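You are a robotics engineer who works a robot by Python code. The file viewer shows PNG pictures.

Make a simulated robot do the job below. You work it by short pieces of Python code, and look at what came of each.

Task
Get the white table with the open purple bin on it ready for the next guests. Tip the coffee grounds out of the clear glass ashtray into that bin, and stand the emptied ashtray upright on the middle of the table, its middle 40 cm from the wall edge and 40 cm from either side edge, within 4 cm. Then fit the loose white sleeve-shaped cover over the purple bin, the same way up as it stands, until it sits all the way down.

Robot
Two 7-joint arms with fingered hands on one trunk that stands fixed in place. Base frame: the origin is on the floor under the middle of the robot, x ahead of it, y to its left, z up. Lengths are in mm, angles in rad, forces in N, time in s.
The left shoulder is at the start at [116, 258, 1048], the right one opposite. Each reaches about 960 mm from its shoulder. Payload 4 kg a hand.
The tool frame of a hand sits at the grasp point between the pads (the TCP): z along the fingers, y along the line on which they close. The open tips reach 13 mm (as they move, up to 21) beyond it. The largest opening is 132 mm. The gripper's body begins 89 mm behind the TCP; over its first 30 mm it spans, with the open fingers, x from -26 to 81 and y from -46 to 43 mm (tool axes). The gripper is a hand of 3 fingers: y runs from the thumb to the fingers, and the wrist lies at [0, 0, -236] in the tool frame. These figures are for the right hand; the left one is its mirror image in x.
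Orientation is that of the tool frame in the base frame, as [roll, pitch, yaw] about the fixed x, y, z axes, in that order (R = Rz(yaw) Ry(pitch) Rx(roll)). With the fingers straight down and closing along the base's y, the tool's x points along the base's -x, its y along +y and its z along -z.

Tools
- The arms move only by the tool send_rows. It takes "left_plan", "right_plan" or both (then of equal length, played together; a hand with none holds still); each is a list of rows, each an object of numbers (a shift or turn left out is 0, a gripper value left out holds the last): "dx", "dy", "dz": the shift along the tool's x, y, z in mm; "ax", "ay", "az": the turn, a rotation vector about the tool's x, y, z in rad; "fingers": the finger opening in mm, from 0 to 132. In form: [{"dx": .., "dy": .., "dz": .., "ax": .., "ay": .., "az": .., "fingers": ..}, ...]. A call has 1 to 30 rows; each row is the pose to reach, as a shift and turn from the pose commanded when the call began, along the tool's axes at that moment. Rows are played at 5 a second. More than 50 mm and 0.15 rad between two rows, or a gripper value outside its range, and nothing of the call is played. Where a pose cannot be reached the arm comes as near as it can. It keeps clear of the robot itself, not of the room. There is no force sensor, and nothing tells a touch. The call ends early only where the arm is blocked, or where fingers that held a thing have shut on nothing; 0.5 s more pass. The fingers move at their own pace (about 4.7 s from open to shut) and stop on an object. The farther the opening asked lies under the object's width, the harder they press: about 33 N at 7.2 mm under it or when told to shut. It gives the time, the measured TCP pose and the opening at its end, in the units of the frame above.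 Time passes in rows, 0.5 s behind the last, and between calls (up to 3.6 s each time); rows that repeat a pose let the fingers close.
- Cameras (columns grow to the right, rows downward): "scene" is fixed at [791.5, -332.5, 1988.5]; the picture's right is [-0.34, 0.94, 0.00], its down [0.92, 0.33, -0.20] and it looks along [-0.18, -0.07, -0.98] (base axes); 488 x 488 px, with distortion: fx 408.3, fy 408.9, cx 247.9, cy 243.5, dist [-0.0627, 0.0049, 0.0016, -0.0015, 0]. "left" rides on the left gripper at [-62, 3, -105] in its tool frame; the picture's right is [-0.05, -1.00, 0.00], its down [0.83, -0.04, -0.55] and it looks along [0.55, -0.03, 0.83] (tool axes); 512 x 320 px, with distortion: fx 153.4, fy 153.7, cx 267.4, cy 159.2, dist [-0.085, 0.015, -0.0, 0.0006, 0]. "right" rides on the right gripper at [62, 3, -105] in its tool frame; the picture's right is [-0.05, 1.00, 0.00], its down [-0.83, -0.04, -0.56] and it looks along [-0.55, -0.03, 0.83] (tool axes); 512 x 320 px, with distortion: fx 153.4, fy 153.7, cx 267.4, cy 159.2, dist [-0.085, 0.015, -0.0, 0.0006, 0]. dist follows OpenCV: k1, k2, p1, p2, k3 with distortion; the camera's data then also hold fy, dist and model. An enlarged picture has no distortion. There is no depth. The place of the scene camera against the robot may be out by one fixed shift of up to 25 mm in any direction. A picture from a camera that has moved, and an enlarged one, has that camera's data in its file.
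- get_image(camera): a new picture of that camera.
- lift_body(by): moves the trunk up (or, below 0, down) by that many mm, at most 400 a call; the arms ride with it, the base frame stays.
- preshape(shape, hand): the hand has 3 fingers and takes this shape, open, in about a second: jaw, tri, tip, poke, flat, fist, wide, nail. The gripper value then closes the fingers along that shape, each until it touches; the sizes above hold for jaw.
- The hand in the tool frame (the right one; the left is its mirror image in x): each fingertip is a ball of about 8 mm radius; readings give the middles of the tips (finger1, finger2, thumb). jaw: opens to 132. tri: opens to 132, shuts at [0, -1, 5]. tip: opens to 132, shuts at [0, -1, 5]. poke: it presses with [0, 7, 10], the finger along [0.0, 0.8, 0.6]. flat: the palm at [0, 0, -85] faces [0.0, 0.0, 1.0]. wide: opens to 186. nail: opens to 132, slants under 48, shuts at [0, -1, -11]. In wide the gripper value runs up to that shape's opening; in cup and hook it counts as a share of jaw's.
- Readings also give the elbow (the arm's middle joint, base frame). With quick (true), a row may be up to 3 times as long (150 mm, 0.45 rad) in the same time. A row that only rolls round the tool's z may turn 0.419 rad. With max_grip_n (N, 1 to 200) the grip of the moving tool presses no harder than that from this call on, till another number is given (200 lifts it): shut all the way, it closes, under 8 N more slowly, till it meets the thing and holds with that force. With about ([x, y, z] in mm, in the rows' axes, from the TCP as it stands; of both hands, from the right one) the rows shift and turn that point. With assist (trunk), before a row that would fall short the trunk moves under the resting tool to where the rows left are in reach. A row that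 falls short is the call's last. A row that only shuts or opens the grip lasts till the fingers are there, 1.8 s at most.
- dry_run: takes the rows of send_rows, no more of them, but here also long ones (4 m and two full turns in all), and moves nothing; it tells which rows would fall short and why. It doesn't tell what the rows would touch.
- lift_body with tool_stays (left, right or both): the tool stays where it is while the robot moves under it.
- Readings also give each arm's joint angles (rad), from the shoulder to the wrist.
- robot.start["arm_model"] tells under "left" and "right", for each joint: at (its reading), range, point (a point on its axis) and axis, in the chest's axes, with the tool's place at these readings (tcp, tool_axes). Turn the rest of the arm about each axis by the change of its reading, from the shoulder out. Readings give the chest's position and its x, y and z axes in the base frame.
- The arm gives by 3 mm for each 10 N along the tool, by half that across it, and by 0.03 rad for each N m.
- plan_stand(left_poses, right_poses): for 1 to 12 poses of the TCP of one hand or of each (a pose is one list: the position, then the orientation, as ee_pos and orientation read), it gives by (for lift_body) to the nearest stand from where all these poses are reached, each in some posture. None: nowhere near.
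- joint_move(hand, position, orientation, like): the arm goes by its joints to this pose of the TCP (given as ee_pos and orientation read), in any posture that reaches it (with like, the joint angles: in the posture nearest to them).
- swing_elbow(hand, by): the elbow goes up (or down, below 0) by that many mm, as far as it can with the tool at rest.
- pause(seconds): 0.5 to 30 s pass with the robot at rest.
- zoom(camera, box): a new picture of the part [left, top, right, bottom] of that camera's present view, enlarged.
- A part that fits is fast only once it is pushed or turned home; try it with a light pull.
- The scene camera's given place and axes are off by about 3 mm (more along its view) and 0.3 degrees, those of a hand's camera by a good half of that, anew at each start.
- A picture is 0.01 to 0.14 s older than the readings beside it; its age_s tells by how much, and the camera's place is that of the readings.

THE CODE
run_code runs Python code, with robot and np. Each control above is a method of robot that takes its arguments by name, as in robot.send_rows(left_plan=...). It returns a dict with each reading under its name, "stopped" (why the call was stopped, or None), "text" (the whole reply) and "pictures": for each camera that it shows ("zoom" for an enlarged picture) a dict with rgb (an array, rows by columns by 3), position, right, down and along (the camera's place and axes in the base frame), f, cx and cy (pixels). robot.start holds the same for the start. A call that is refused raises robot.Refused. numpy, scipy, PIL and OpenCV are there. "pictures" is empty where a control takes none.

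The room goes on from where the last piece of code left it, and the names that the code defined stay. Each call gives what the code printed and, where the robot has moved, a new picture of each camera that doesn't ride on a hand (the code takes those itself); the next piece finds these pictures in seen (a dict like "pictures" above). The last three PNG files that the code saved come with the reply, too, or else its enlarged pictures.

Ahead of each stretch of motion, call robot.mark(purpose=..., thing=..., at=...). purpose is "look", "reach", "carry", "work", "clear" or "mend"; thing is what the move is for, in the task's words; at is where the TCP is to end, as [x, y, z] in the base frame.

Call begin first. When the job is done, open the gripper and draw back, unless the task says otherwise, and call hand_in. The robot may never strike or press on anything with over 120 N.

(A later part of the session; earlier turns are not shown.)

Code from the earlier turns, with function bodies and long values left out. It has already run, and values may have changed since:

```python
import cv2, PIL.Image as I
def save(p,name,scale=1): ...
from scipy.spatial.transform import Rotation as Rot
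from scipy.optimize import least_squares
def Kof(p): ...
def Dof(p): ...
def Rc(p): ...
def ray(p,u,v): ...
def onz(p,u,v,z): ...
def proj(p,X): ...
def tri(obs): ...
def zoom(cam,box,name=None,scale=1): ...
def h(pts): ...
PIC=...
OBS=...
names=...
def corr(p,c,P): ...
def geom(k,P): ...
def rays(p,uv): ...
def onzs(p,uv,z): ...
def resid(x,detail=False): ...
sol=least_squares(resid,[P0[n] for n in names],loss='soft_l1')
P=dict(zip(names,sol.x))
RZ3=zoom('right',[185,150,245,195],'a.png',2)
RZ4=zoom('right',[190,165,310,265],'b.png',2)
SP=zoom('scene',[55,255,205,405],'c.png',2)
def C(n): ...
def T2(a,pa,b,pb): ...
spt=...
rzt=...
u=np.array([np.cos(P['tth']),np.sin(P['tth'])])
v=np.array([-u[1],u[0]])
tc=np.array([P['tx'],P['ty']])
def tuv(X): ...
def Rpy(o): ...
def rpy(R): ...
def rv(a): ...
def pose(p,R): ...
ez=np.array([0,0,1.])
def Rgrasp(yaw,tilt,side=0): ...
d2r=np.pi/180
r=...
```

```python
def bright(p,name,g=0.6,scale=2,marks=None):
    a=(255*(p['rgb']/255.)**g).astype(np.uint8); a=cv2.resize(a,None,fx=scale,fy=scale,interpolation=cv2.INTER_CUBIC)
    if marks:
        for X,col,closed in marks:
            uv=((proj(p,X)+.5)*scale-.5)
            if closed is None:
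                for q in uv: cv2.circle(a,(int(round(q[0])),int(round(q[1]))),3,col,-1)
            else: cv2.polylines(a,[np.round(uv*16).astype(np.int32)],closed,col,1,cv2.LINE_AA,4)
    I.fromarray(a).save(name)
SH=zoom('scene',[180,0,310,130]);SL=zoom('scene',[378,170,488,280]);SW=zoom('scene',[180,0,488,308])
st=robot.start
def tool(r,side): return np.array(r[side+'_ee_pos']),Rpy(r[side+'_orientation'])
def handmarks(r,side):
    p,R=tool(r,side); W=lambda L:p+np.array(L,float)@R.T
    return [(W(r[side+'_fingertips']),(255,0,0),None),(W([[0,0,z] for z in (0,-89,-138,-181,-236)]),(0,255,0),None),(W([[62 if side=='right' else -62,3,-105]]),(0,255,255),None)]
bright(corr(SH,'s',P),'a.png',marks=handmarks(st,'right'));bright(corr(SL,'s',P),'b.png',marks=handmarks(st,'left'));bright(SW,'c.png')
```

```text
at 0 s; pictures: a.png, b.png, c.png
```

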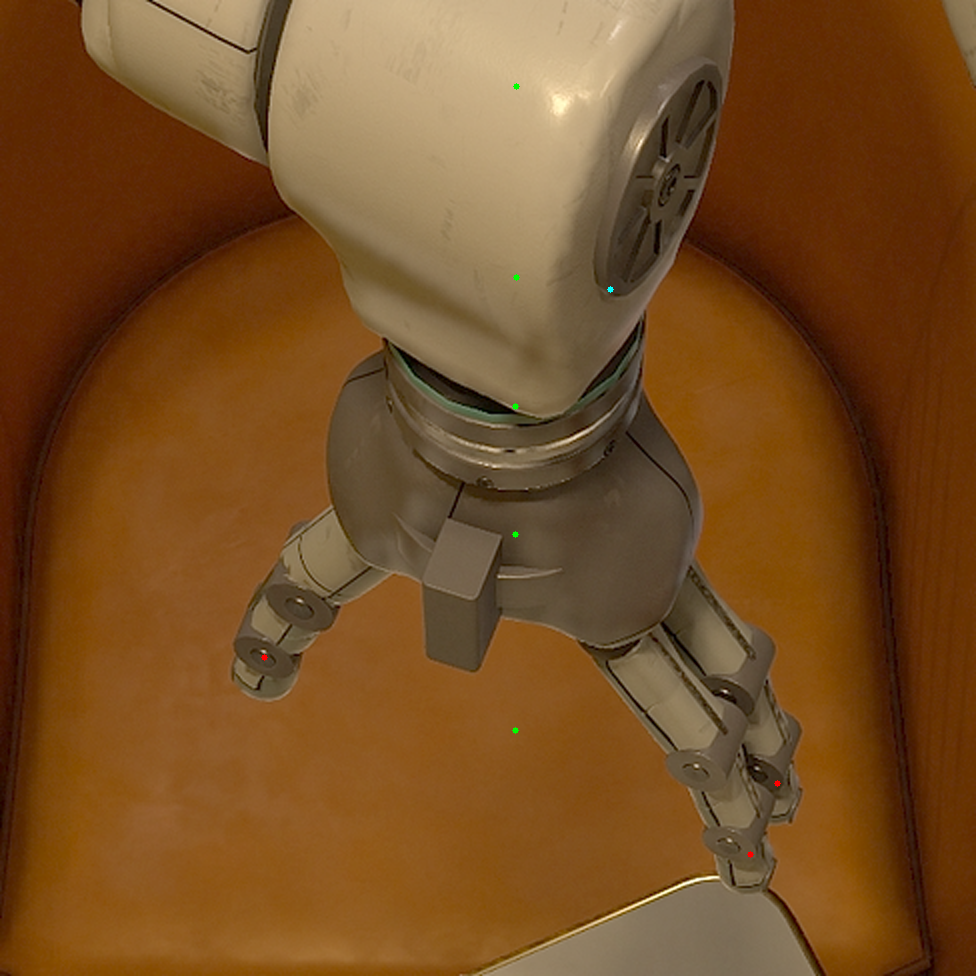

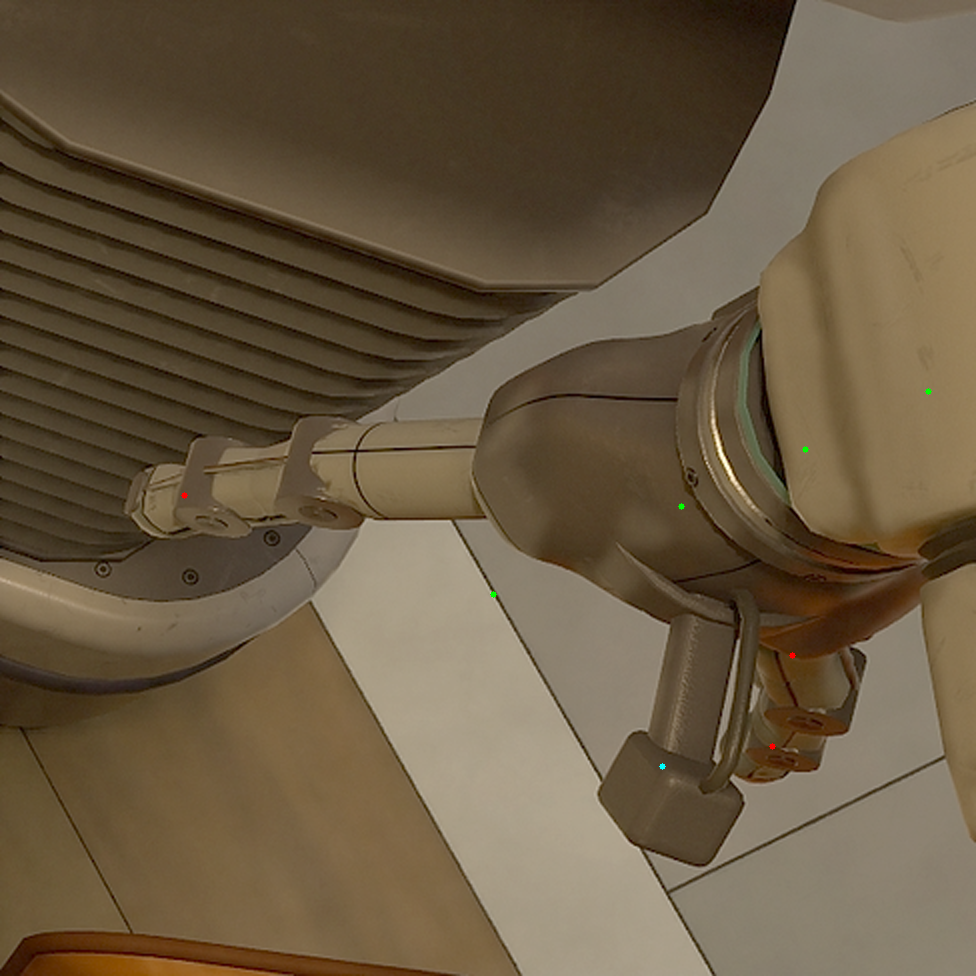

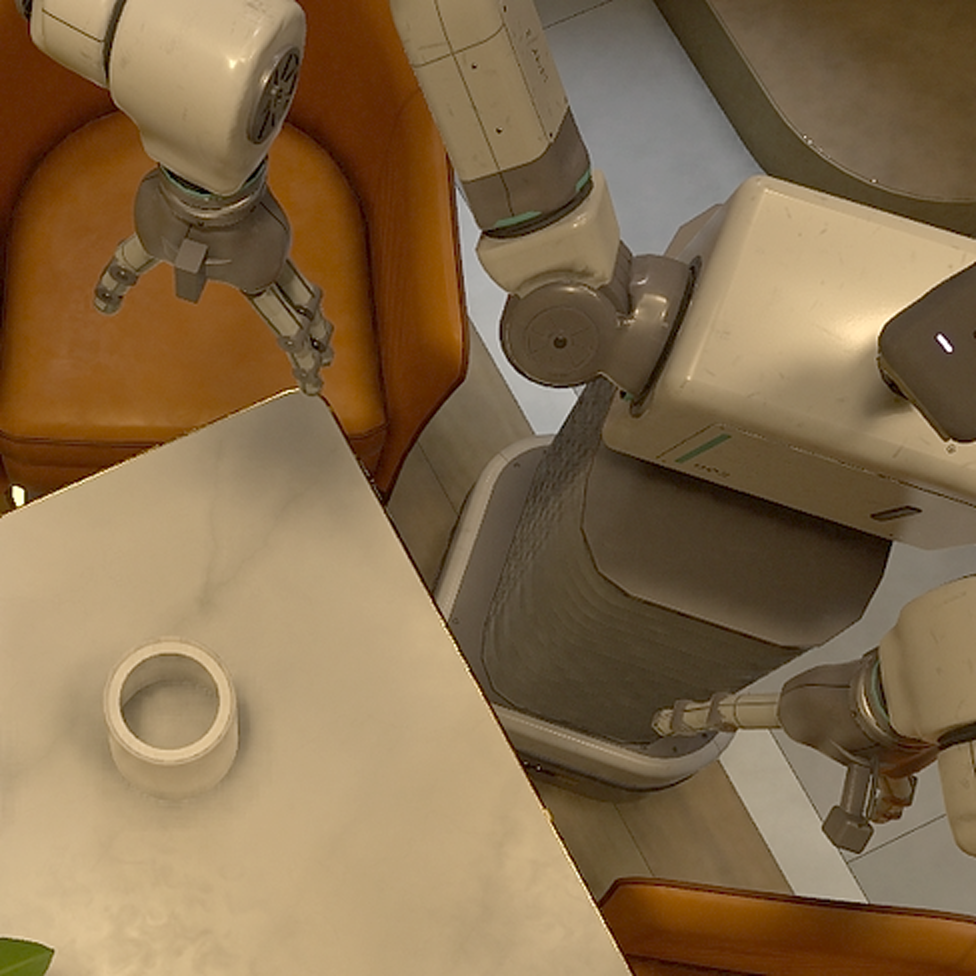

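```python
PIC.update(SH=(SH,'s'),SL=(SL,'s'))
def tipsW(r,side):
    p,R=tool(r,side); return p+np.array(r[side+'_fingertips'])@R.T
tr,tl=tipsW(st,'right'),tipsW(st,'left')
KN=[('SH',tr[2],h((262,673))),('SH',tr[1],h((745,866))),('SH',tr[0],h((775,800))),('SL',tl[2],h((160,502)))]
resid0=resid
def resid2(x,detail=False):
    P=dict(zip(names,x));out=list(resid0(x,detail))
    for pn,X,uv in KN:
        p=corr(*PIC[pn],P);e=(proj(p,X)[0]-uv)/p['f']*((X-p['position'])@p['along'])
        if detail: print(pn,e)
        out+=list(e/1.2)
    return np.array(out)
def fit():
    global P,sol
    sol=least_squares(resid2,[P[n] for n in names],loss='soft_l1');P=dict(zip(names,sol.x));resid2(sol.x,True)
    sd=np.sqrt(np.diag(np.linalg.inv(sol.jac.T@sol.jac)))
    print('; '.join('%s %.2f(%.1f)'%(n,P[n],s) for n,s in zip(names,sd)))
fit()
E1=zoom('scene',[50,180,130,260]);E2=zoom('scene',[335,280,415,360]);E3=zoom('scene',[125,385,205,465])
bright(E1,'a.png');bright(E2,'b.png');bright(E3,'c.png')
```

```text
ci SC 4 mean -0.03 sd 0.20
ci RZ2 4 mean 0.04 sd 0.22
ci LZ1 5 mean 0.01 sd 0.23
cb SC 4 mean 0.25 sd 0.54
cb RZ2 3 mean -0.49 sd 0.60
cb LZ1 3 mean 0.11 sd 0.34
bt SB 4 mean 0.20 sd 0.13
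bt RZ1 4 mean -0.33 sd 0.54
bp SB 5 mean -0.19 sd 0.27
bp RZ1 4 mean 0.12 sd 0.40
bp LZ1 4 mean 0.12 sd 0.33
bb SB 3 mean 0.34 sd 0.30
bb RZ1 3 mean -0.19 sd 0.54
bb LZ1 2 mean -0.51 sd 0.43
eA S0 3 mean 0.25 sd 2.01
eA R0 3 mean -1.75 sd 2.02
eA L0 3 mean 1.32 sd 1.86
eB S0 3 mean 2.07 sd 0.82
eB R0 3 mean 3.29 sd 3.46
eB LZ1 2 mean -0.18 sd 0.05
eC SA 2 mean 0.15 sd 0.10
eC RZ1 2 mean -0.37 sd 0.47
eC S0 1 mean 1.69 sd 0.00
eD S0 2 mean -0.02 sd 0.49
eD R0 2 mean 0.20 sd 4.79
SH [ 0.4 -0.6]
SH [0.2 0.3]
SH [-0.8 -1. ]
SL [2.8 0. ]
zt 751.49(4.1); cx 522.86(1.2); cy -477.64(1.1); cz 898.10(3.0); cri 45.98(0.2); cro 66.06(0.4); bx 643.80(1.5); by -696.19(1.9); bz 897.02(3.5); br 49.74(0.3); brb 51.44(0.4); bpr 65.59(0.3); tx 648.75(1.8); ty -468.73(1.6); tth -0.78(0.0); tw 789.20(3.8); td 789.97(3.8); s0 -6.99(2.5); s1 -11.63(2.6); s2 7.88(2.9); sr0 -0.35(2.3); sr1 1.84(2.3); sr2 -0.56(2.3); r0 -2.47(1.6); r1 0.89(1.3); r2 4.62(2.3); rr0 2.15(2.1); rr1 -0.40(1.9); rr2 0.20(2.3); l0 -0.45(1.2); l1 0.42(1.4); l2 -0.11(1.4); lr0 -1.56(2.6); lr1 3.53(2.2); lr2 0.78(2.2)
at 0 s; pictures: a.png, b.png, c.png
```

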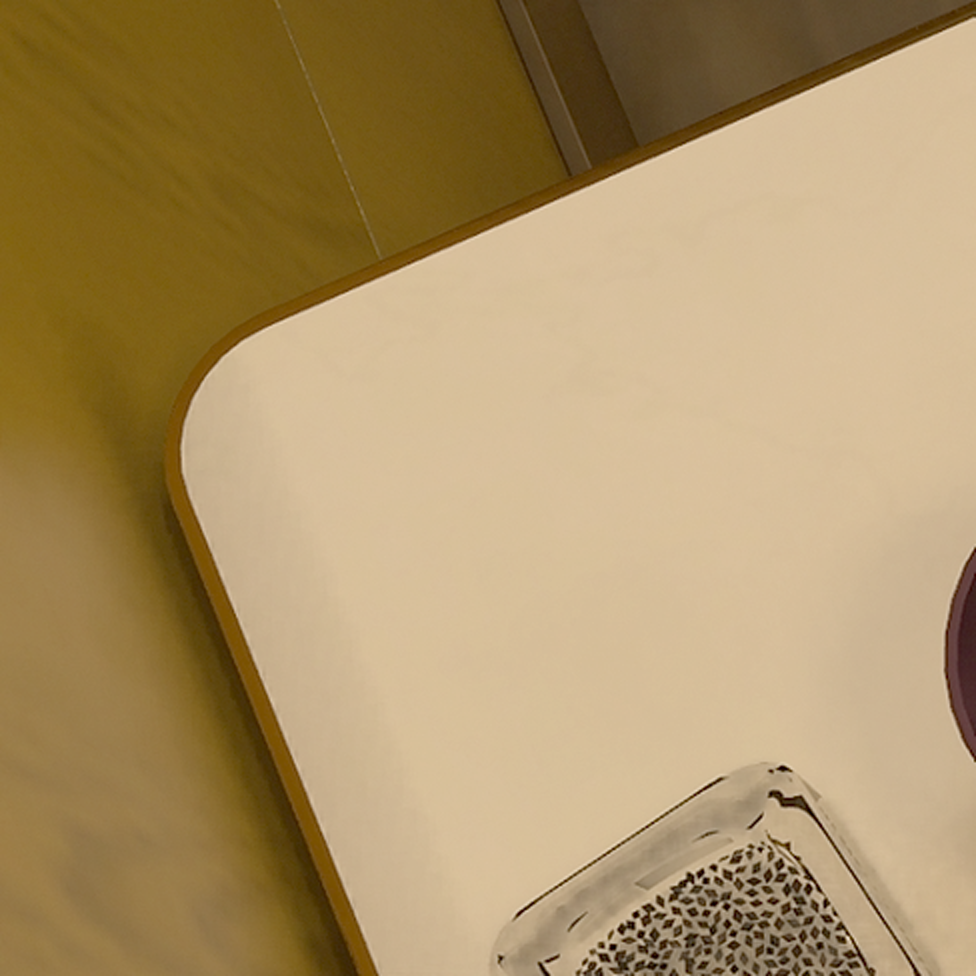

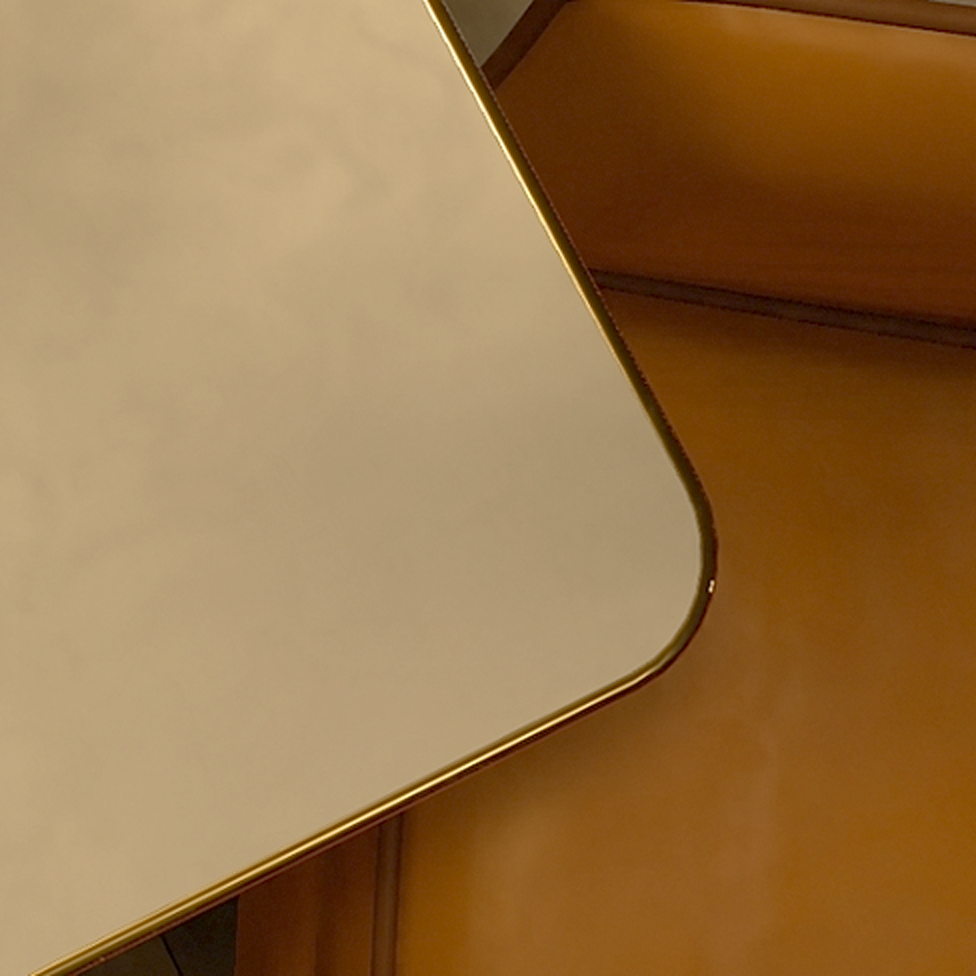

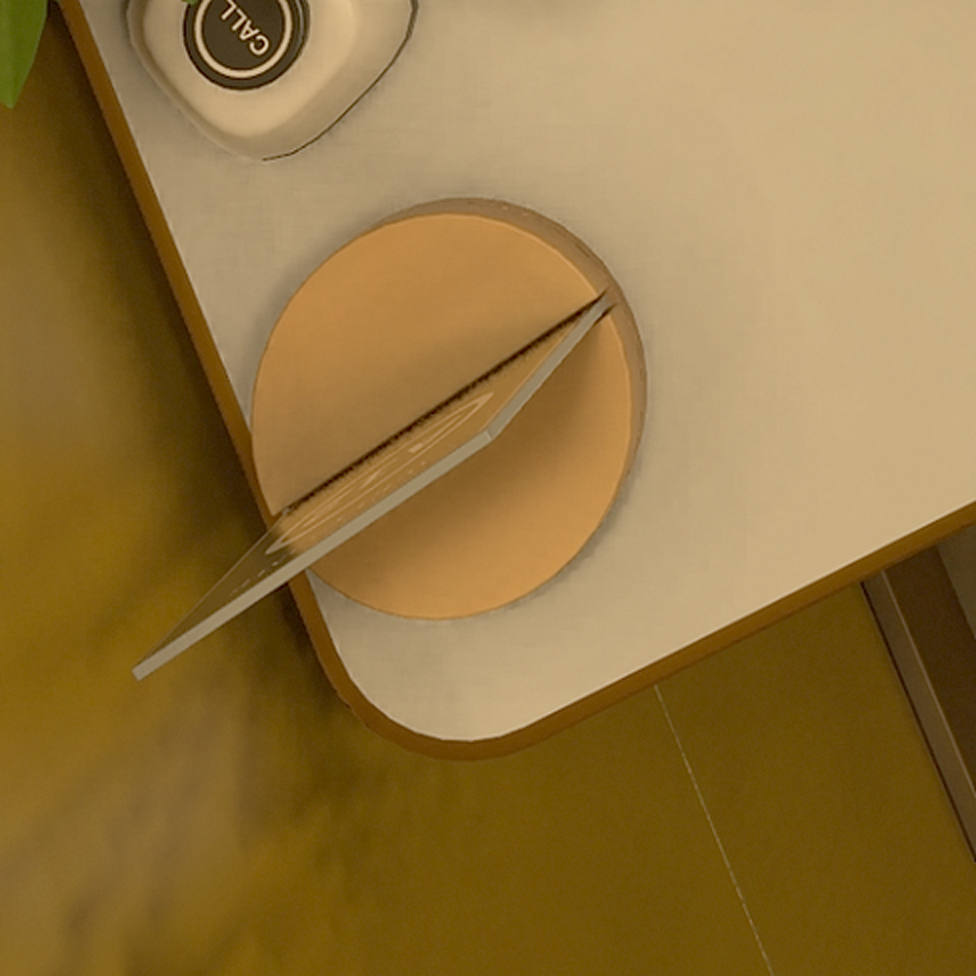

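```python
AM=st['arm_model']['right']; q0=np.array(AM['at']); QR=np.array(AM['range']); AP=np.array(AM['point']); AA=np.array(AM['axis']); AA/=np.linalg.norm(AA,axis=1)[:,None]
def rod(a,t):
    K=np.array([[0,-a[2],a[1]],[a[2],0,-a[0]],[-a[1],a[0],0]]); return np.eye(3)+np.sin(t)*K+(1-np.cos(t))*K@K
def chest(r): return np.array(r['chest position']),np.array(r['chest axes']).T
TA=np.array(AM['tool_axes']).T
def fk(q,ch):
    R=ch[1].copy();t=ch[0].copy();pts=[];axs=[]
    for i in range(7):
        pts.append(R@AP[i]+t);axs.append(R@AA[i]);Ri=rod(AA[i],q[i]-q0[i]);t=t+R@(AP[i]-Ri@AP[i]);R=R@Ri
    return R@np.array(AM['tcp'])+t,R@TA,np.array(pts),np.array(axs)
CH0=chest(st);p,R,pts,axs=fk(q0,CH0);print(p,R,pts,sep='\n')
print(np.linalg.norm(np.diff(pts[[1,3,5]],axis=0),axis=1))
import time
t0=time.time()
sh=pts[1]
def Rz_to(z):
    x=ez-z*(z@ez);x/=np.linalg.norm(x);return np.c_[x,np.cross(z,x),z]
for az,el in ((-40,-5),(0,0),(0,-40),(-40,-40)):
    d=np.array([np.cos(az*d2r)*np.cos(el*d2r),np.sin(az*d2r)*np.cos(el*d2r),np.sin(el*d2r)])
    print(az,el,[(L,robot.plan_stand(right_poses=[pose(sh+d*(L+236),Rz_to(d))])['by']) for L in range(690,860,10)],time.time()-t0)
```

```text
[ 349.9 -495.2 1244.2]
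[[-1. -0.  0.]
 [-0.  1. -0.]
 [-0. -0. -1.]]
[[ 115.9 -184.9 1048.3]
 [ 115.9 -258.4 1048.4]
 [  78.8 -320.6 1120.1]
 [  21.3 -469.9 1298.7]
 [ 112.1 -511.1 1371.2]
 [ 349.1 -495.1 1480.5]
 [ 349.3 -495.2 1425.6]]
[341.1 375.7]
-40 -5 [(690, -100.0), (700, -100.0), (710, -100.0), (720, -100.0), (730, -100.0), (740, None), (750, None), (760, None), (770, None), (780, None), (790, None), (800, None), (810, None), (820, None), (830, None), (840, None), (850, None)] 1.903501272201538
code11:21: UserWarning: Gimbal lock detected. Setting third angle to zero since it is not possible to uniquely determine all angles.
  print(az,el,[(L,robot.plan_stand(right_poses=[pose(sh+d*(L+236),Rz_to(d))])['by']) for L in range(690,860,10)],time.time()-t0)
0 0 [(690, -100.0), (700, -100.0), (710, -100.0), (720, -100.0), (730, -100.0), (740, None), (750, None), (760, None), (770, None), (780, None), (790, None), (800, None), (810, None), (820, None), (830, None), (840, None), (850, None)] 3.909128427505493
0 -40 [(690, -100.0), (700, -100.0), (710, -100.0), (720, -100.0), (730, -100.0), (740, -100.0), (750, -100.0), (760, -100.0), (770, -100.0), (780, -100.0), (790, -100.0), (800, -100.0), (810, -100.0), (820, None), (830, None), (840, None), (850, None)] 5.808244943618774
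-40 -40 [(690, -100.0), (700, -100.0), (710, -100.0), (720, -100.0), (730, -100.0), (740, -100.0), (750, -100.0), (760, -100.0), (770, -100.0), (780, -100.0), (790, -100.0), (800, -100.0), (810, None), (820, None), (830, None), (840, None), (850, None)] 7.947221040725708
at 0 s; pictures: scene
```

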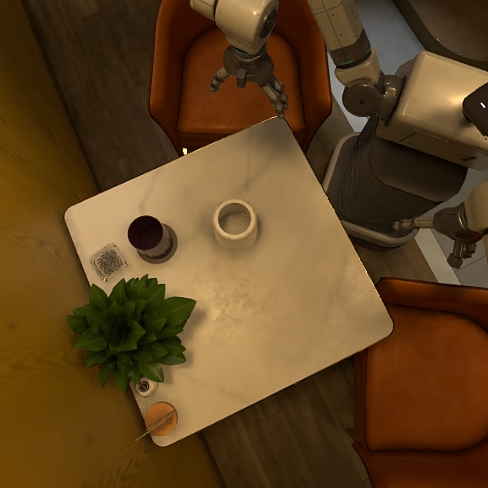

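```python
import warnings; warnings.filterwarnings('ignore')
def bis(f,a,b,n=8):
    for i in range(n):
        m=(a+b)/2
        if f(m): a=m
        else: b=m
    return a
B=[]
for az,el in ((-40,-5),(0,1),(0,-40),(-40,-40),(-80,-30),(-70,-60),(-20,-20)):
    d=np.array([np.cos(az*d2r)*np.cos(el*d2r),np.sin(az*d2r)*np.cos(el*d2r),np.sin(el*d2r)])
    g=lambda L:robot.plan_stand(right_poses=[pose(sh+d*(L+236),Rz_to(d))])['by']
    L0_=bis(lambda L:g(L)==0,560,720); L1=bis(lambda L:g(L) is not None,680,860); B.append(sh+d*L1)
    print(az,el,L0_,L1,[(L,g(L)) for L in np.arange(L0_+2,L0_+40,10)])
s=least_squares(lambda x:np.linalg.norm(np.array(B)-x[:3],axis=1)-x[3],[170,-258,950,690]);print(s.x,s.fun)
```

```text
-40 -5 586.25 732.734375 [(np.float64(588.25), -100.0), (np.float64(598.25), -100.0), (np.float64(608.25), -100.0), (np.float64(618.25), -100.0)]
0 1 586.25 732.03125 [(np.float64(588.25), -100.0), (np.float64(598.25), -100.0), (np.float64(608.25), -100.0), (np.float64(618.25), -100.0)]
0 -40 586.875 818.515625 [(np.float64(588.875), -100.0), (np.float64(598.875), -100.0), (np.float64(608.875), -100.0), (np.float64(618.875), -100.0)]
-40 -40 586.875 805.859375 [(np.float64(588.875), -100.0), (np.float64(598.875), -100.0), (np.float64(608.875), -100.0), (np.float64(618.875), -100.0)]
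-80 -30 586.875 754.53125 [(np.float64(588.875), -100.0), (np.float64(598.875), -100.0), (np.float64(608.875), -100.0), (np.float64(618.875), -100.0)]
-70 -60 586.875 812.890625 [(np.float64(588.875), -100.0), (np.float64(598.875), -100.0), (np.float64(608.875), -100.0), (np.float64(618.875), -100.0)]
-20 -20 586.875 779.140625 [(np.float64(588.875), -100.0), (np.float64(598.875), -100.0), (np.float64(608.875), -100.0), (np.float64(618.875), -100.0)]
[ 175.  -258.8  912.8  689.1] [ 0.1 -0.1  0.1 -0.3  0.   0.   0.2]
at 0 s; pictures: scene
```

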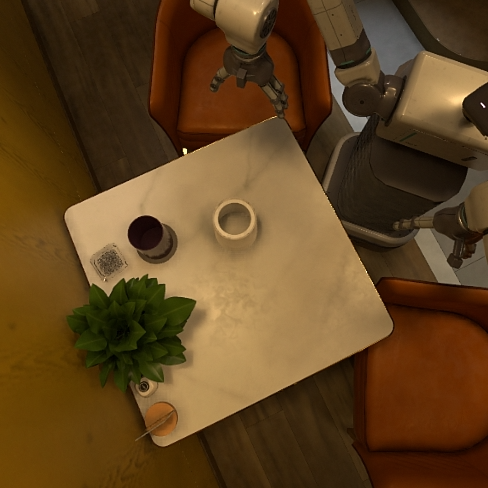

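```python
def rows_from(p0,R0_,poses):
    rows=[]
    for e in poses:
        p,R=e[0],e[1]; d=R0_.T@(np.array(p)-p0); a=Rot.from_matrix(R0_.T@R).as_rotvec()
        row=dict(dx=d[0],dy=d[1],dz=d[2],ax=a[0],ay=a[1],az=a[2])
        if len(e)>2 and e[2] is not None: row['fingers']=e[2]
        rows.append({k:float(x) for k,x in row.items()})
    return rows
p0,Rr0=tool(st,'right')
az,el=-20,-10
d=np.array([np.cos(az*d2r)*np.cos(el*d2r),np.sin(az*d2r)*np.cos(el*d2r),np.sin(el*d2r)])
for L in (670,685,695,705,712,720,740):
    r=robot.dry_run(right_plan=rows_from(p0,Rr0,[(sh+d*L-236*ez,Rr0)]));print(L,r['text'])
print(r.keys())
```

```text
670 every row is in reach
right fingertips at the last pose, as now bent (base frame): [[724.0, -410.0, 694.0], [748.0, -410.0, 694.0], [736.0, -559.0, 695.0]]
685 every row is in reach
right fingertips at the last pose, as now bent (base frame): [[738.0, -415.0, 691.0], [762.0, -415.0, 691.0], [750.0, -564.0, 692.0]]
695 every row is in reach
right fingertips at the last pose, as now bent (base frame): [[747.0, -419.0, 689.0], [771.0, -419.0, 689.0], [759.0, -568.0, 690.0]]
705 right hand would fall short: row 1 (row 1: joint 1, 2 at its end (1 is at the shoulder); short by 7.0 mm and 0.0 rad; another posture of the arm reaches the last pose; with assist the robot looks for a place from which the rows are in reach)
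right fingertips at the last pose, as now bent (base frame): [[756.0, -422.0, 688.0], [780.0, -422.0, 688.0], [769.0, -571.0, 689.0]]
712 right hand would fall short: row 1 (row 1: joint 1, 2 at its end (1 is at the shoulder); short by 14.0 mm and 0.0 rad; another posture of the arm reaches the last pose; with assist the robot looks for a place from which the rows are in reach)
right fingertips at the last pose, as now bent (base frame): [[763.0, -424.0, 686.0], [787.0, -424.0, 686.0], [775.0, -573.0, 687.0]]
720 right hand would fall short: row 1 (row 1: joint 1, 2 at its end (1 is at the shoulder); short by 24.0 mm and 0.0 rad; another posture of the arm reaches the last pose; with assist the robot looks for a place from which the rows are in reach)
right fingertips at the last pose, as now bent (base frame): [[770.0, -427.0, 685.0], [794.0, -427.0, 685.0], [783.0, -576.0, 686.0]]
740 right hand would fall short: row 1 (row 1: joint 1, 2 at its end (1 is at the shoulder); short by 50.0 mm and 0.0 rad; the last pose is in reach with the trunk moved by -100.0 mm; with assist the robot looks for a place from which the rows are in reach)
right fingertips at the last pose, as now bent (base frame): [[789.0, -434.0, 682.0], [813.0, -434.0, 682.0], [801.0, -583.0, 683.0]]
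dict_keys(['stopped', 'text', 'right hand would fall short', 'right fingertips at the last pose, as now bent (base frame)', 'pictures'])
at 0 s; pictures: scene
```

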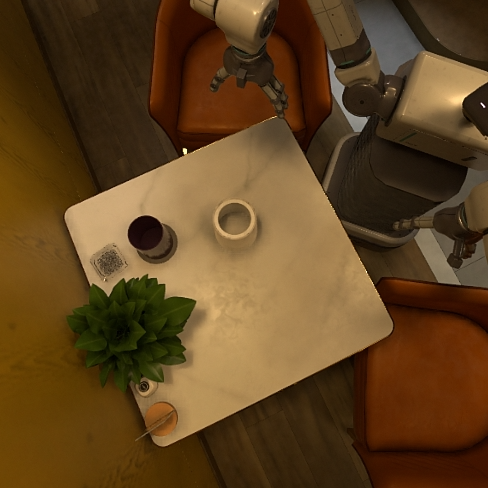

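```python
pS=C('SH')
for uv in [(477,526),(450,590),(452,663)]:
    o,dd=ray(pS,*h(uv)); ol=Rr0.T@(o-p0); dl=Rr0.T@dd; print(ol-dl*ol[1]/dl[1])
# ashtray outline
for z in (750,776):
    X=onzs(C('SA'),h([(195,386),(472,200),(180,510),(330,748),(605,252),(733,455),(470,778),(745,597),(620,255),(765,490)]),z)
    a=-34*d2r;n1=np.array([np.cos(a),np.sin(a),0]);n2=np.cross(ez,n1)
    print(z,np.c_[(X-[750,-803,0])@n1,(X-[750,-803,0])@n2].T)
def cyl(r,z0,z1,nz=6,n=24,ry=None):
    t=np.linspace(0,2*np.pi,n,endpoint=False);return np.array([[r*np.cos(a),(ry or r)*np.sin(a),z] for z in np.linspace(z0,z1,nz) for a in t])
def box(lo,hi,s=8):
    g=[np.linspace(a,b,max(2,int(abs(b-a)/s)+1)) for a,b in zip(lo,hi)];return np.array(np.meshgrid(*g)).reshape(3,-1).T
def handpts(op):
    # points with radius
    L=[(box([-18,-36,-130],[18,36,-95]),10),(cyl(33,-160,-130),0),(cyl(47,-280,-170,12),0),(box([28,-12,-125],[81,16,-95]),0),(box([-47,-7,-118],[-26,7,-86],5),0)]
    ty=op/2+8
    for x,s in ((12,1),(-12,1),(0,-1)):
        k=np.array([[x,s*30,-88],[x,s*(ty*.55+22),-48],[x,s*(ty*.85+10),-18],[x,s*ty,5]])
        L.append((np.vstack([np.linspace(k[i],k[i+1],5) for i in range(2)]),11));L.append((np.linspace(k[2],k[3],4),8))
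    return np.vstack([a for a,r in L]),np.concatenate([[r]*len(a) for a,r in L])
def sdcyl(X,c,r,zt):
    a=np.hypot(X[:,0]-c[0],X[:,1]-c[1])-r;b=X[:,2]-zt
    return np.where((a>0)|(b>0),np.hypot(np.maximum(a,0),np.maximum(b,0)),np.maximum(a,b))
BIN=np.array([P['bx'],P['by'],P['bz']]);COV=np.array([P['cx'],P['cy'],P['cz']])
HP,HR=handpts(108)
SHL=np.array([170,-259,935.])
for dl in (0,5,10,15,20,25):
    s=''
    for t in (15,20,24,28,32,36):
        R=Rgrasp((-34+dl)*d2r,t*d2r);p=np.array([749,-804,765.])-5*R[:,2]
        X=p+HP@R.T; s+=' | t%d c%.0f L%.0f'%(t,(sdcyl(X,BIN,50,BIN[2])-HR).min(),np.linalg.norm(p-236*R[:,2]-SHL))
    print(dl,s)
```

```text
[ -24.6    0.  -133. ]
[ -43.4    0.  -134.2]
[ -43.8    0.  -104.8]
750 [[ 38.9 -24.2  54.1  55.3 -39.6 -38.   36.7 -24.8 -41.6 -39.3]
 [-58.9 -58.3 -39.9  16.4 -34.3  14.2  37.2  38.9 -32.   23.6]]
776 [[ 33.3 -28.5  48.2  49.3 -43.5 -42.   31.2 -29.1 -45.5 -43.2]
 [-49.3 -48.8 -30.7  24.4 -25.2  22.2  44.7  46.4 -23.   31.4]]
0  | t15 c24 L736 | t20 c16 L716 | t24 c8 L700 | t28 c-1 L685 | t32 c-9 L670 | t36 c-18 L656
5  | t15 c26 L738 | t20 c17 L718 | t24 c9 L702 | t28 c0 L687 | t32 c-8 L673 | t36 c-17 L659
10  | t15 c29 L739 | t20 c18 L720 | t24 c9 L705 | t28 c1 L691 | t32 c-6 L677 | t36 c-14 L664
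15  | t15 c28 L741 | t20 c18 L723 | t24 c11 L709 | t28 c3 L695 | t32 c-5 L682 | t36 c-10 L669
20  | t15 c27 L744 | t20 c18 L727 | t24 c11 L713 | t28 c5 L700 | t32 c-1 L687 | t36 c-5 L676
25  | t15 c27 L747 | t20 c19 L731 | t24 c13 L718 | t28 c8 L706 | t32 c4 L694 | t36 c-1 L683
at 0 s; pictures: none, as the robot has not moved
```

```python
robot.mark(purpose='reach',thing='clear glass ashtray',at=[355,-497,1138])
r=robot.lift_body(by=-103); print(r['text']); cur=r
R1=robot.get_image(camera='right')['pictures']['right']; bright(R1,'a.png')
```

```text
clock: 1.8
left_ee_pos: [484.7, -42.9, 1079.7]
left_orientation: [-3.14, 0.004, 3.141]
left_opening: 131.6
left_shape: jaw
left_fingertips: [[-12.0, 74.4, 5.2], [11.7, 73.9, 5.4], [-0.1, -75.6, 4.0]]
left_joint angles: [2.85, 0.175, -1.415, 1.244, -0.916, 2.007, -0.288]
left_elbow: [425.0, 286.9, 1141.3]
right_ee_pos: [419.4, -496.4, 1081.9]
right_orientation: [3.141, -0.139, -3.141]
right_opening: 131.8
right_shape: jaw
right_fingertips: [[11.9, 74.2, 5.0], [-10.9, 74.1, 5.7], [-0.1, -75.7, 4.2]]
right_joint angles: [0.923, 2.564, -0.237, 1.48, -0.696, 2.021, 1.293]
right_elbow: [97.9, -450.6, 1181.6]
trunk travel left (down, up): [0.0, 461.0]
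chest position: [146.8, -1.1, 927.2]
chest axes: [[0.8567, 0.0007, -0.5158], [0.0001, 1.0, 0.0014], [0.5158, -0.0013, 0.8567]]
the right hand was carried 65.0 mm aside
at 2 s; pictures: scene, a.png
```

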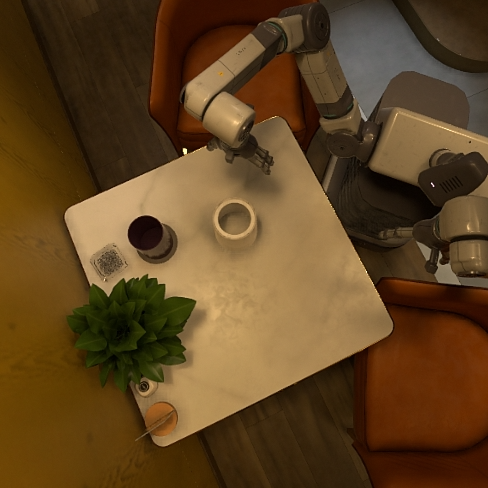

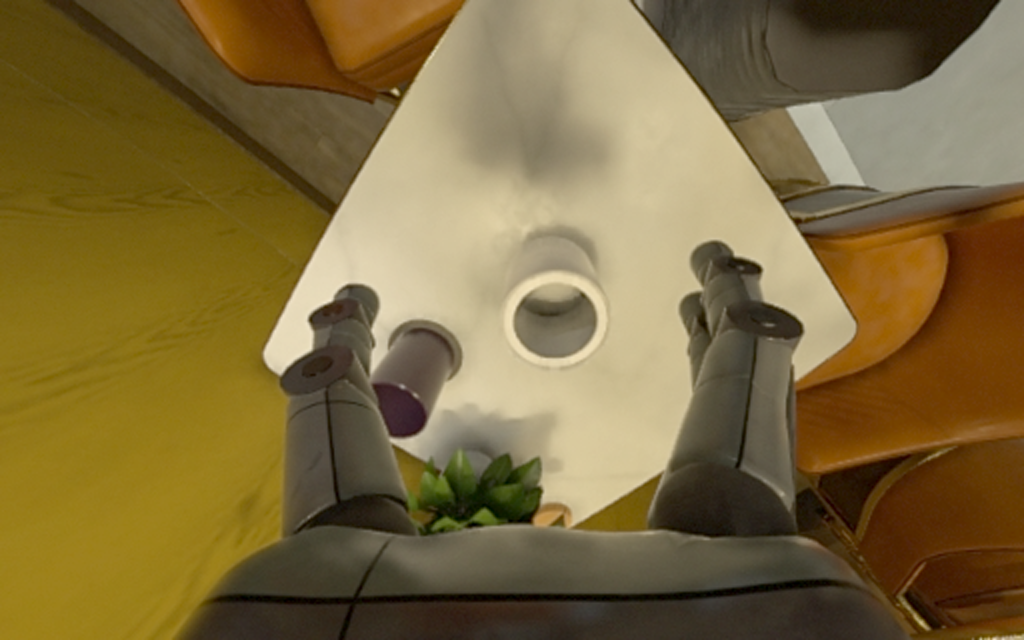

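```python
CH=chest(cur); qc=np.array(cur['right_joint angles']); p,R,pts,axs=fk(qc,CH); print(p,cur['right_ee_pos'],pts[1]); SHL=pts[1]
R1a=zoom('right',[235,105,320,190]);R1b=zoom('right',[175,150,245,225]);SH1=zoom('scene',[195,100,285,190])
L1a=zoom('left',[330,0,512,200])
def circ(c,r,z): t=np.linspace(0,2*np.pi,90);return np.c_[c[0]+r*np.cos(t),c[1]+r*np.sin(t),np.full(90,z)]
def omarks(): 
    cv=(P['cx'],P['cy']);b=(P['bx'],P['by'])
    return [(circ(cv,P['cri'],P['cz']),(255,0,0),True),(circ(cv,P['cro'],P['zt']),(255,0,0),True),(circ(b,P['br'],P['bz']),(0,255,0),True),(circ(b,P['bpr'],P['zt']+1),(0,255,0),True)]
bright(R1a,'a.png',1,marks=omarks());bright(R1b,'b.png',1,marks=omarks());bright(corr(SH1,'s',P),'c.png',marks=handmarks(cur,'right'))
def ik(p,R,qs,ch=None,wq=0.5,lim=0.03,elb=None):
    ch=ch or CH; qs=np.clip(qs,QR[:,0]+lim+1e-4,QR[:,1]-lim-1e-4)
    def f(q):
        pp,RR,pts,_=fk(q,ch); return np.r_[pp-p,200*Rot.from_matrix(RR@R.T).as_rotvec(),wq*(q-qs)]
    s=least_squares(f,qs,bounds=(QR[:,0]+lim,QR[:,1]-lim)); return s.x,np.linalg.norm(s.fun[:6])
np.set_printoptions(precision=2)
Rg=Rgrasp(-32*d2r,24*d2r);pg=np.array([749,-806,765.])-5*Rg[:,2];print(np.linalg.norm(pg-236*Rg[:,2]-SHL))
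rng=np.random.default_rng(0)
for qs in [qc]+[rng.uniform(QR[:,0],QR[:,1]) for i in range(25)]:
    q,e=ik(pg,Rg,qs)
    if e<1 or qs is qc: print(q,round(e,1),fk(q,CH)[2][3])
```

```text
[ 414.9 -494.2 1085.2] [419.4, -496.4, 1081.9] [ 177.  -257.4  909. ]
701.0702288802181
[-0.46  2.19  0.12  0.51 -0.48  1.06 -1.8 ] 0.0 [ 360.94 -532.58  991.3 ]
[ 2.73  1.03 -2.54  0.85  1.98 -1.07  1.8 ] 0.0 [ 347.96 -538.48  998.58]
[ 1.81  0.92  0.05  0.54 -2.83  1.52 -1.83] 0.0 [ 382.54 -527.85  879.23]
[ 1.81  0.92  0.05  0.54 -2.83  1.52 -1.83] 0.0 [ 382.54 -527.85  879.26]
[-0.69  2.    1.21  0.87  1.59 -1.22  1.85] 0.0 [ 338.36 -554.45  954.3 ]
[ 1.83  0.94 -0.05  0.52 -2.75  1.5  -1.81] 0.0 [ 379.04 -530.93  883.78]
[-0.75  2.06  1.2   0.4  -1.35  1.23 -1.71] 0.0 [ 359.1  -542.93  949.52]
[-0.44  2.2   0.04  0.52 -0.41  1.04 -1.81] 0.0 [ 362.05 -530.58  995.37]
[ 2.14  1.08 -1.16  0.41 -1.9   1.34 -1.72] 0.0 [ 362.32 -543.08  926.86]
[-0.4   2.37 -0.49  0.66  0.18  0.96 -1.97] 0.0 [ 381.03 -505.02 1024.73]
[ 1.92  0.55  1.02  0.78  2.42  1.54 -2.16] 0.0 [ 450.04 -458.4   872.79]
[-0.4   2.3  -0.31  0.6  -0.05  0.99 -1.9 ] 0.0 [ 371.44 -516.93 1014.7 ]
[ 1.83  1.05 -0.74  0.82  0.97 -1.47  1.76] 0.0 [ 364.94 -540.43  879.79]
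[-0.77  2.06  1.25  0.4  -1.38  1.24 -1.71] 0.0 [ 359.22 -543.06  948.05]
[-0.4   2.37 -0.49  0.66  0.18  0.96 -1.97] 0.0 [ 381.04 -505.   1024.74]
[ 2.4   1.15 -1.84  0.87  1.55 -1.24  1.85] 0.0 [ 338.63 -555.07  948.26]
[ 1.91  0.55  1.01  0.78  2.43  1.54 -2.16] 0.0 [ 449.65 -458.86  872.41]
[ 1.82  0.93  0.01  0.53 -2.8   1.51 -1.82] 0.0 [ 381.01 -529.21  881.14]
[ 2.17  0.5   1.23  0.41 -1.16 -1.35  1.23] 0.0 [ 460.49 -444.69  937.42]
[-0.94  1.98  1.65  0.87  1.38 -1.31  1.84] 0.0 [ 341.66 -555.59  926.43]
[ 2.26  0.49  1.56  0.4  -1.54 -1.28  1.22] 0.0 [ 458.65 -444.4   953.2 ]
[ 1.78  0.77 -0.04  0.69  0.32 -1.58  1.53] 0.0 [ 418.62 -492.84  859.37]
at 2 s; pictures: a.png, b.png, c.png
```

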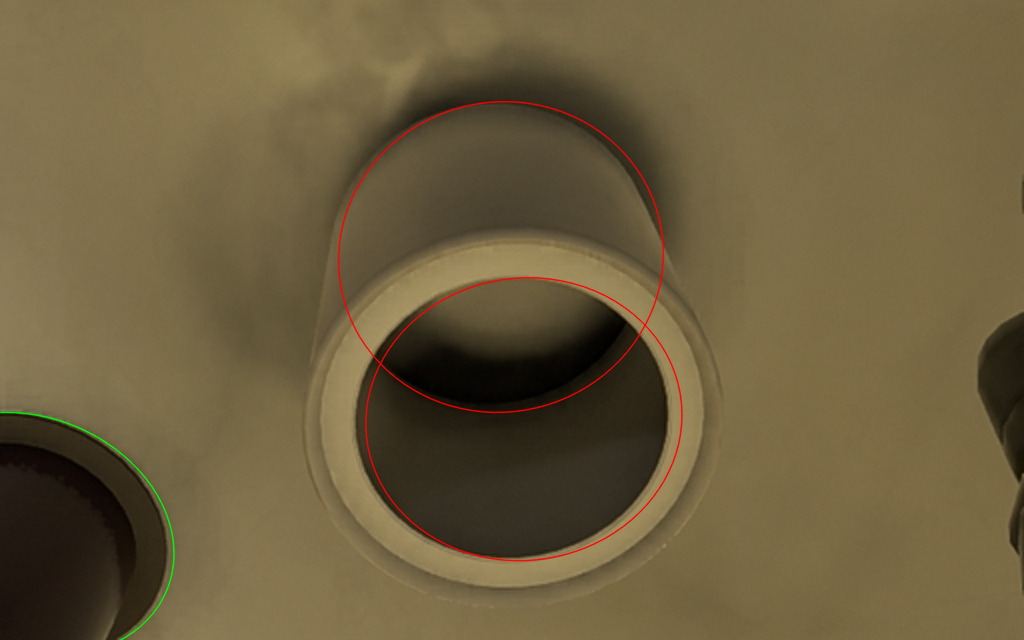

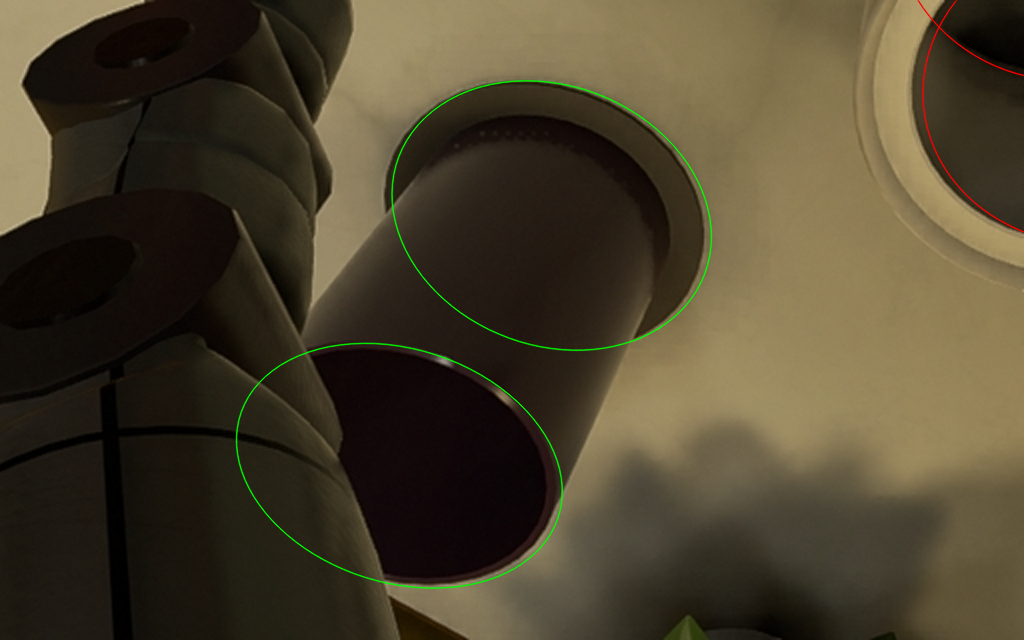

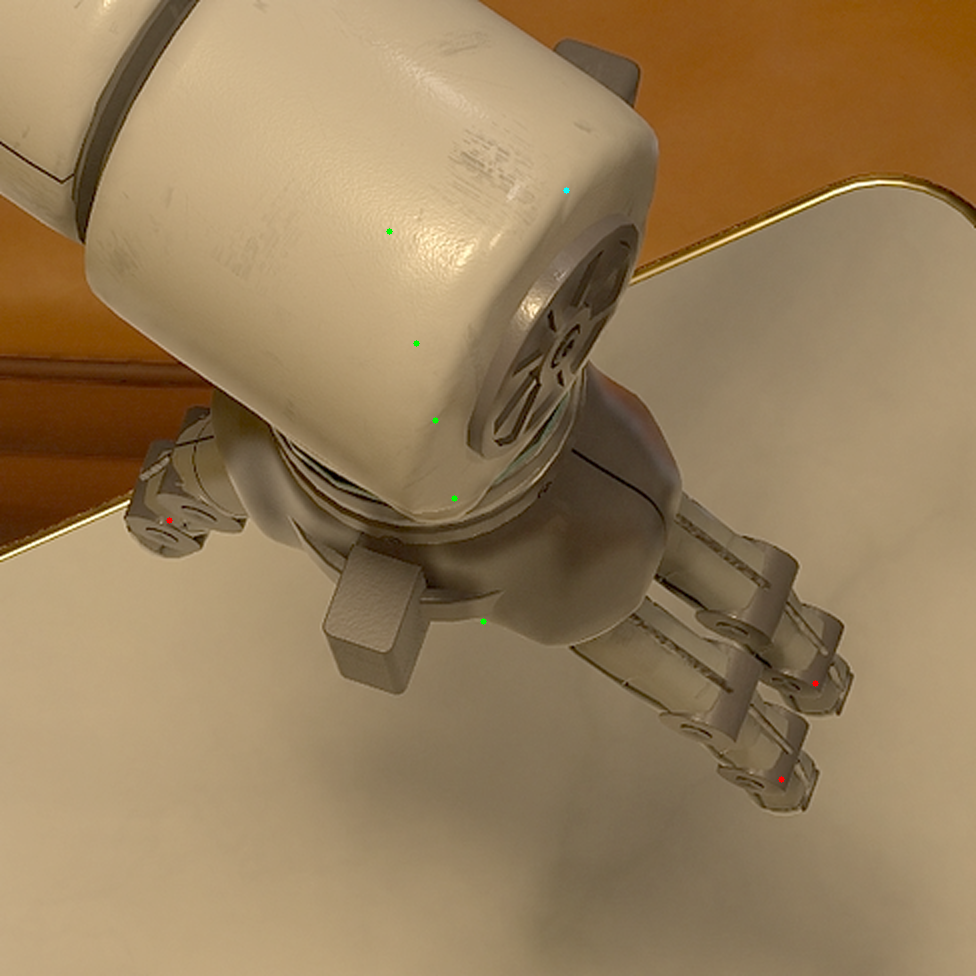

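```python
from scipy.ndimage import map_coordinates, gaussian_filter
PIC.update(R1a=(R1a,'r'),R1b=(R1b,'r'),SH1=(SH1,'s'),L1a=(L1a,'l'),E1=(E1,'s'),E2=(E2,'s'),E3=(E3,'s'),R1=(R1,'r'))
def corr(p,c,P):
    q=dict(p); t=np.array([P[c+str(i)] for i in range(3)]); w=np.array([P[c+'r'+str(i)]/1000 for i in range(3)])
    if c=='r': t=Rc(p).T@t; w=Rc(p).T@w
    if c=='l': t=t*3; w=w*1.5
    q['position']=p['position']+t; Rr=Rot.from_rotvec(w).as_matrix()
    for k in('right','down','along'): q[k]=Rr@p[k]
    return q
def snap(p,uv,nrm,w=3,sign=0,thr=4):
    g=gaussian_filter(p['rgb'].astype(float).mean(2),0.8); s=np.arange(-w,w+.01,.1); out=[]
    for a,n in zip(uv,nrm):
        pts=a+s[:,None]*n
        if pts.min()<1 or pts[:,0].max()>g.shape[1]-2 or pts[:,1].max()>g.shape[0]-2: continue
        vv=map_coordinates(g,[pts[:,1],pts[:,0]],order=3,prefilter=False); d=np.gradient(vv)*10; d=np.abs(d) if sign==0 else d*sign
        i=d.argmax()
        if d[i]>thr and 2<i<len(s)-3: out.append(pts[i])
    return np.array(out)
OBS+= [('ci','R1a',h([(356,425),(515,277),(668,415),(510,558)])),('cb','R1a',h([(500,102),(400,133),(600,140)])),
('bt','R1b',h([(370,344),(558,495),(430,584),(520,557),(500,386)])),('bp','R1b',h([(385,190),(520,82),(704,235),(670,320),(640,122)])),('bb','R1b',h([(525,115),(669,230),(620,148)])),
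('eB','E1',h([(300,313),(970,20)])),('eC','E1',h([(190,500),(372,970)])),('eA','E2',h([(424,5),(685,480)])),('eD','E2',h([(620,678),(40,968)])),('eD','E3',h([(540,725),(970,504)])),('eC','E3',h([(78,5),(335,645)])),('eB','SH1',h([(635,285),(830,200)]))]
t1=tipsW(cur,'right'); KN+=[('SH1',t1[1],h((783,781))),('SH1',t1[0],h((817,684)))]
for i in range(3): P['r%d'%i]=0;P['rr%d'%i]=0
fit()
```

```text
ci SC 4 mean 0.14 sd 0.13
ci RZ2 4 mean -0.03 sd 0.49
ci LZ1 5 mean -0.06 sd 0.33
cb SC 4 mean 0.39 sd 0.47
cb RZ2 3 mean -0.72 sd 0.62
cb LZ1 3 mean 0.04 sd 0.35
bt SB 4 mean 0.24 sd 0.39
bt RZ1 4 mean -0.34 sd 0.79
bp SB 5 mean -0.19 sd 0.38
bp RZ1 4 mean 0.07 sd 0.36
bp LZ1 4 mean 0.15 sd 0.40
bb SB 3 mean 0.37 sd 0.32
bb RZ1 3 mean 0.09 sd 0.27
bb LZ1 2 mean -0.15 sd 0.44
eA S0 3 mean 3.14 sd 2.45
eA R0 3 mean -0.80 sd 1.89
eA L0 3 mean 2.58 sd 2.03
eB S0 3 mean 3.02 sd 0.72
eB R0 3 mean 2.26 sd 2.87
eB LZ1 2 mean -0.03 sd 0.43
eC SA 2 mean 0.07 sd 0.14
eC RZ1 2 mean -0.54 sd 0.66
eC S0 1 mean 2.02 sd 0.00
eD S0 2 mean 2.28 sd 0.09
eD R0 2 mean -0.17 sd 4.31
ci R1a 4 mean -0.11 sd 0.39
cb R1a 3 mean -0.05 sd 0.31
bt R1b 5 mean -0.02 sd 0.62
bp R1b 5 mean 0.23 sd 0.76
bb R1b 3 mean -0.46 sd 0.33
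eB E1 2 mean -0.05 sd 0.00
eC E1 2 mean 0.29 sd 0.50
eA E2 2 mean -0.53 sd 0.70
eD E2 2 mean -0.23 sd 0.21
eD E3 2 mean 0.26 sd 0.46
eC E3 2 mean -0.07 sd 0.37
eB SH1 2 mean -0.11 sd 0.04
SH [ 0.4  -0.82]
SH [0.51 0.08]
SH [-0.54 -1.22]
SL [3.98 0.41]
SH1 [-0.38  0.1 ]
SH1 [-0.28  0.32]
zt 759.11(3.0); cx 522.30(1.0); cy -477.49(0.9); cz 902.59(2.3); cri 45.54(0.2); cro 65.48(0.4); bx 642.50(1.5); by -694.02(1.4); bz 901.57(2.5); br 49.38(0.3); brb 50.93(0.3); bpr 65.02(0.3); tx 647.26(1.4); ty -470.05(1.2); tth -0.78(0.0); tw 779.53(3.0); td 780.10(3.1); s0 -4.60(2.4); s1 -11.69(2.1); s2 4.20(3.3); sr0 -0.96(1.8); sr1 5.94(2.1); sr2 -0.83(2.5); r0 3.70(1.1); r1 0.52(1.4); r2 -3.66(1.5); rr0 -3.01(1.4); rr1 -1.76(1.6); rr2 -0.19(2.3); l0 -1.07(0.6); l1 -0.97(0.6); l2 -0.75(0.8); lr0 -4.26(1.9); lr1 1.81(1.4); lr2 2.77(2.0)
at 2 s; pictures: none, as the robot has not moved
```

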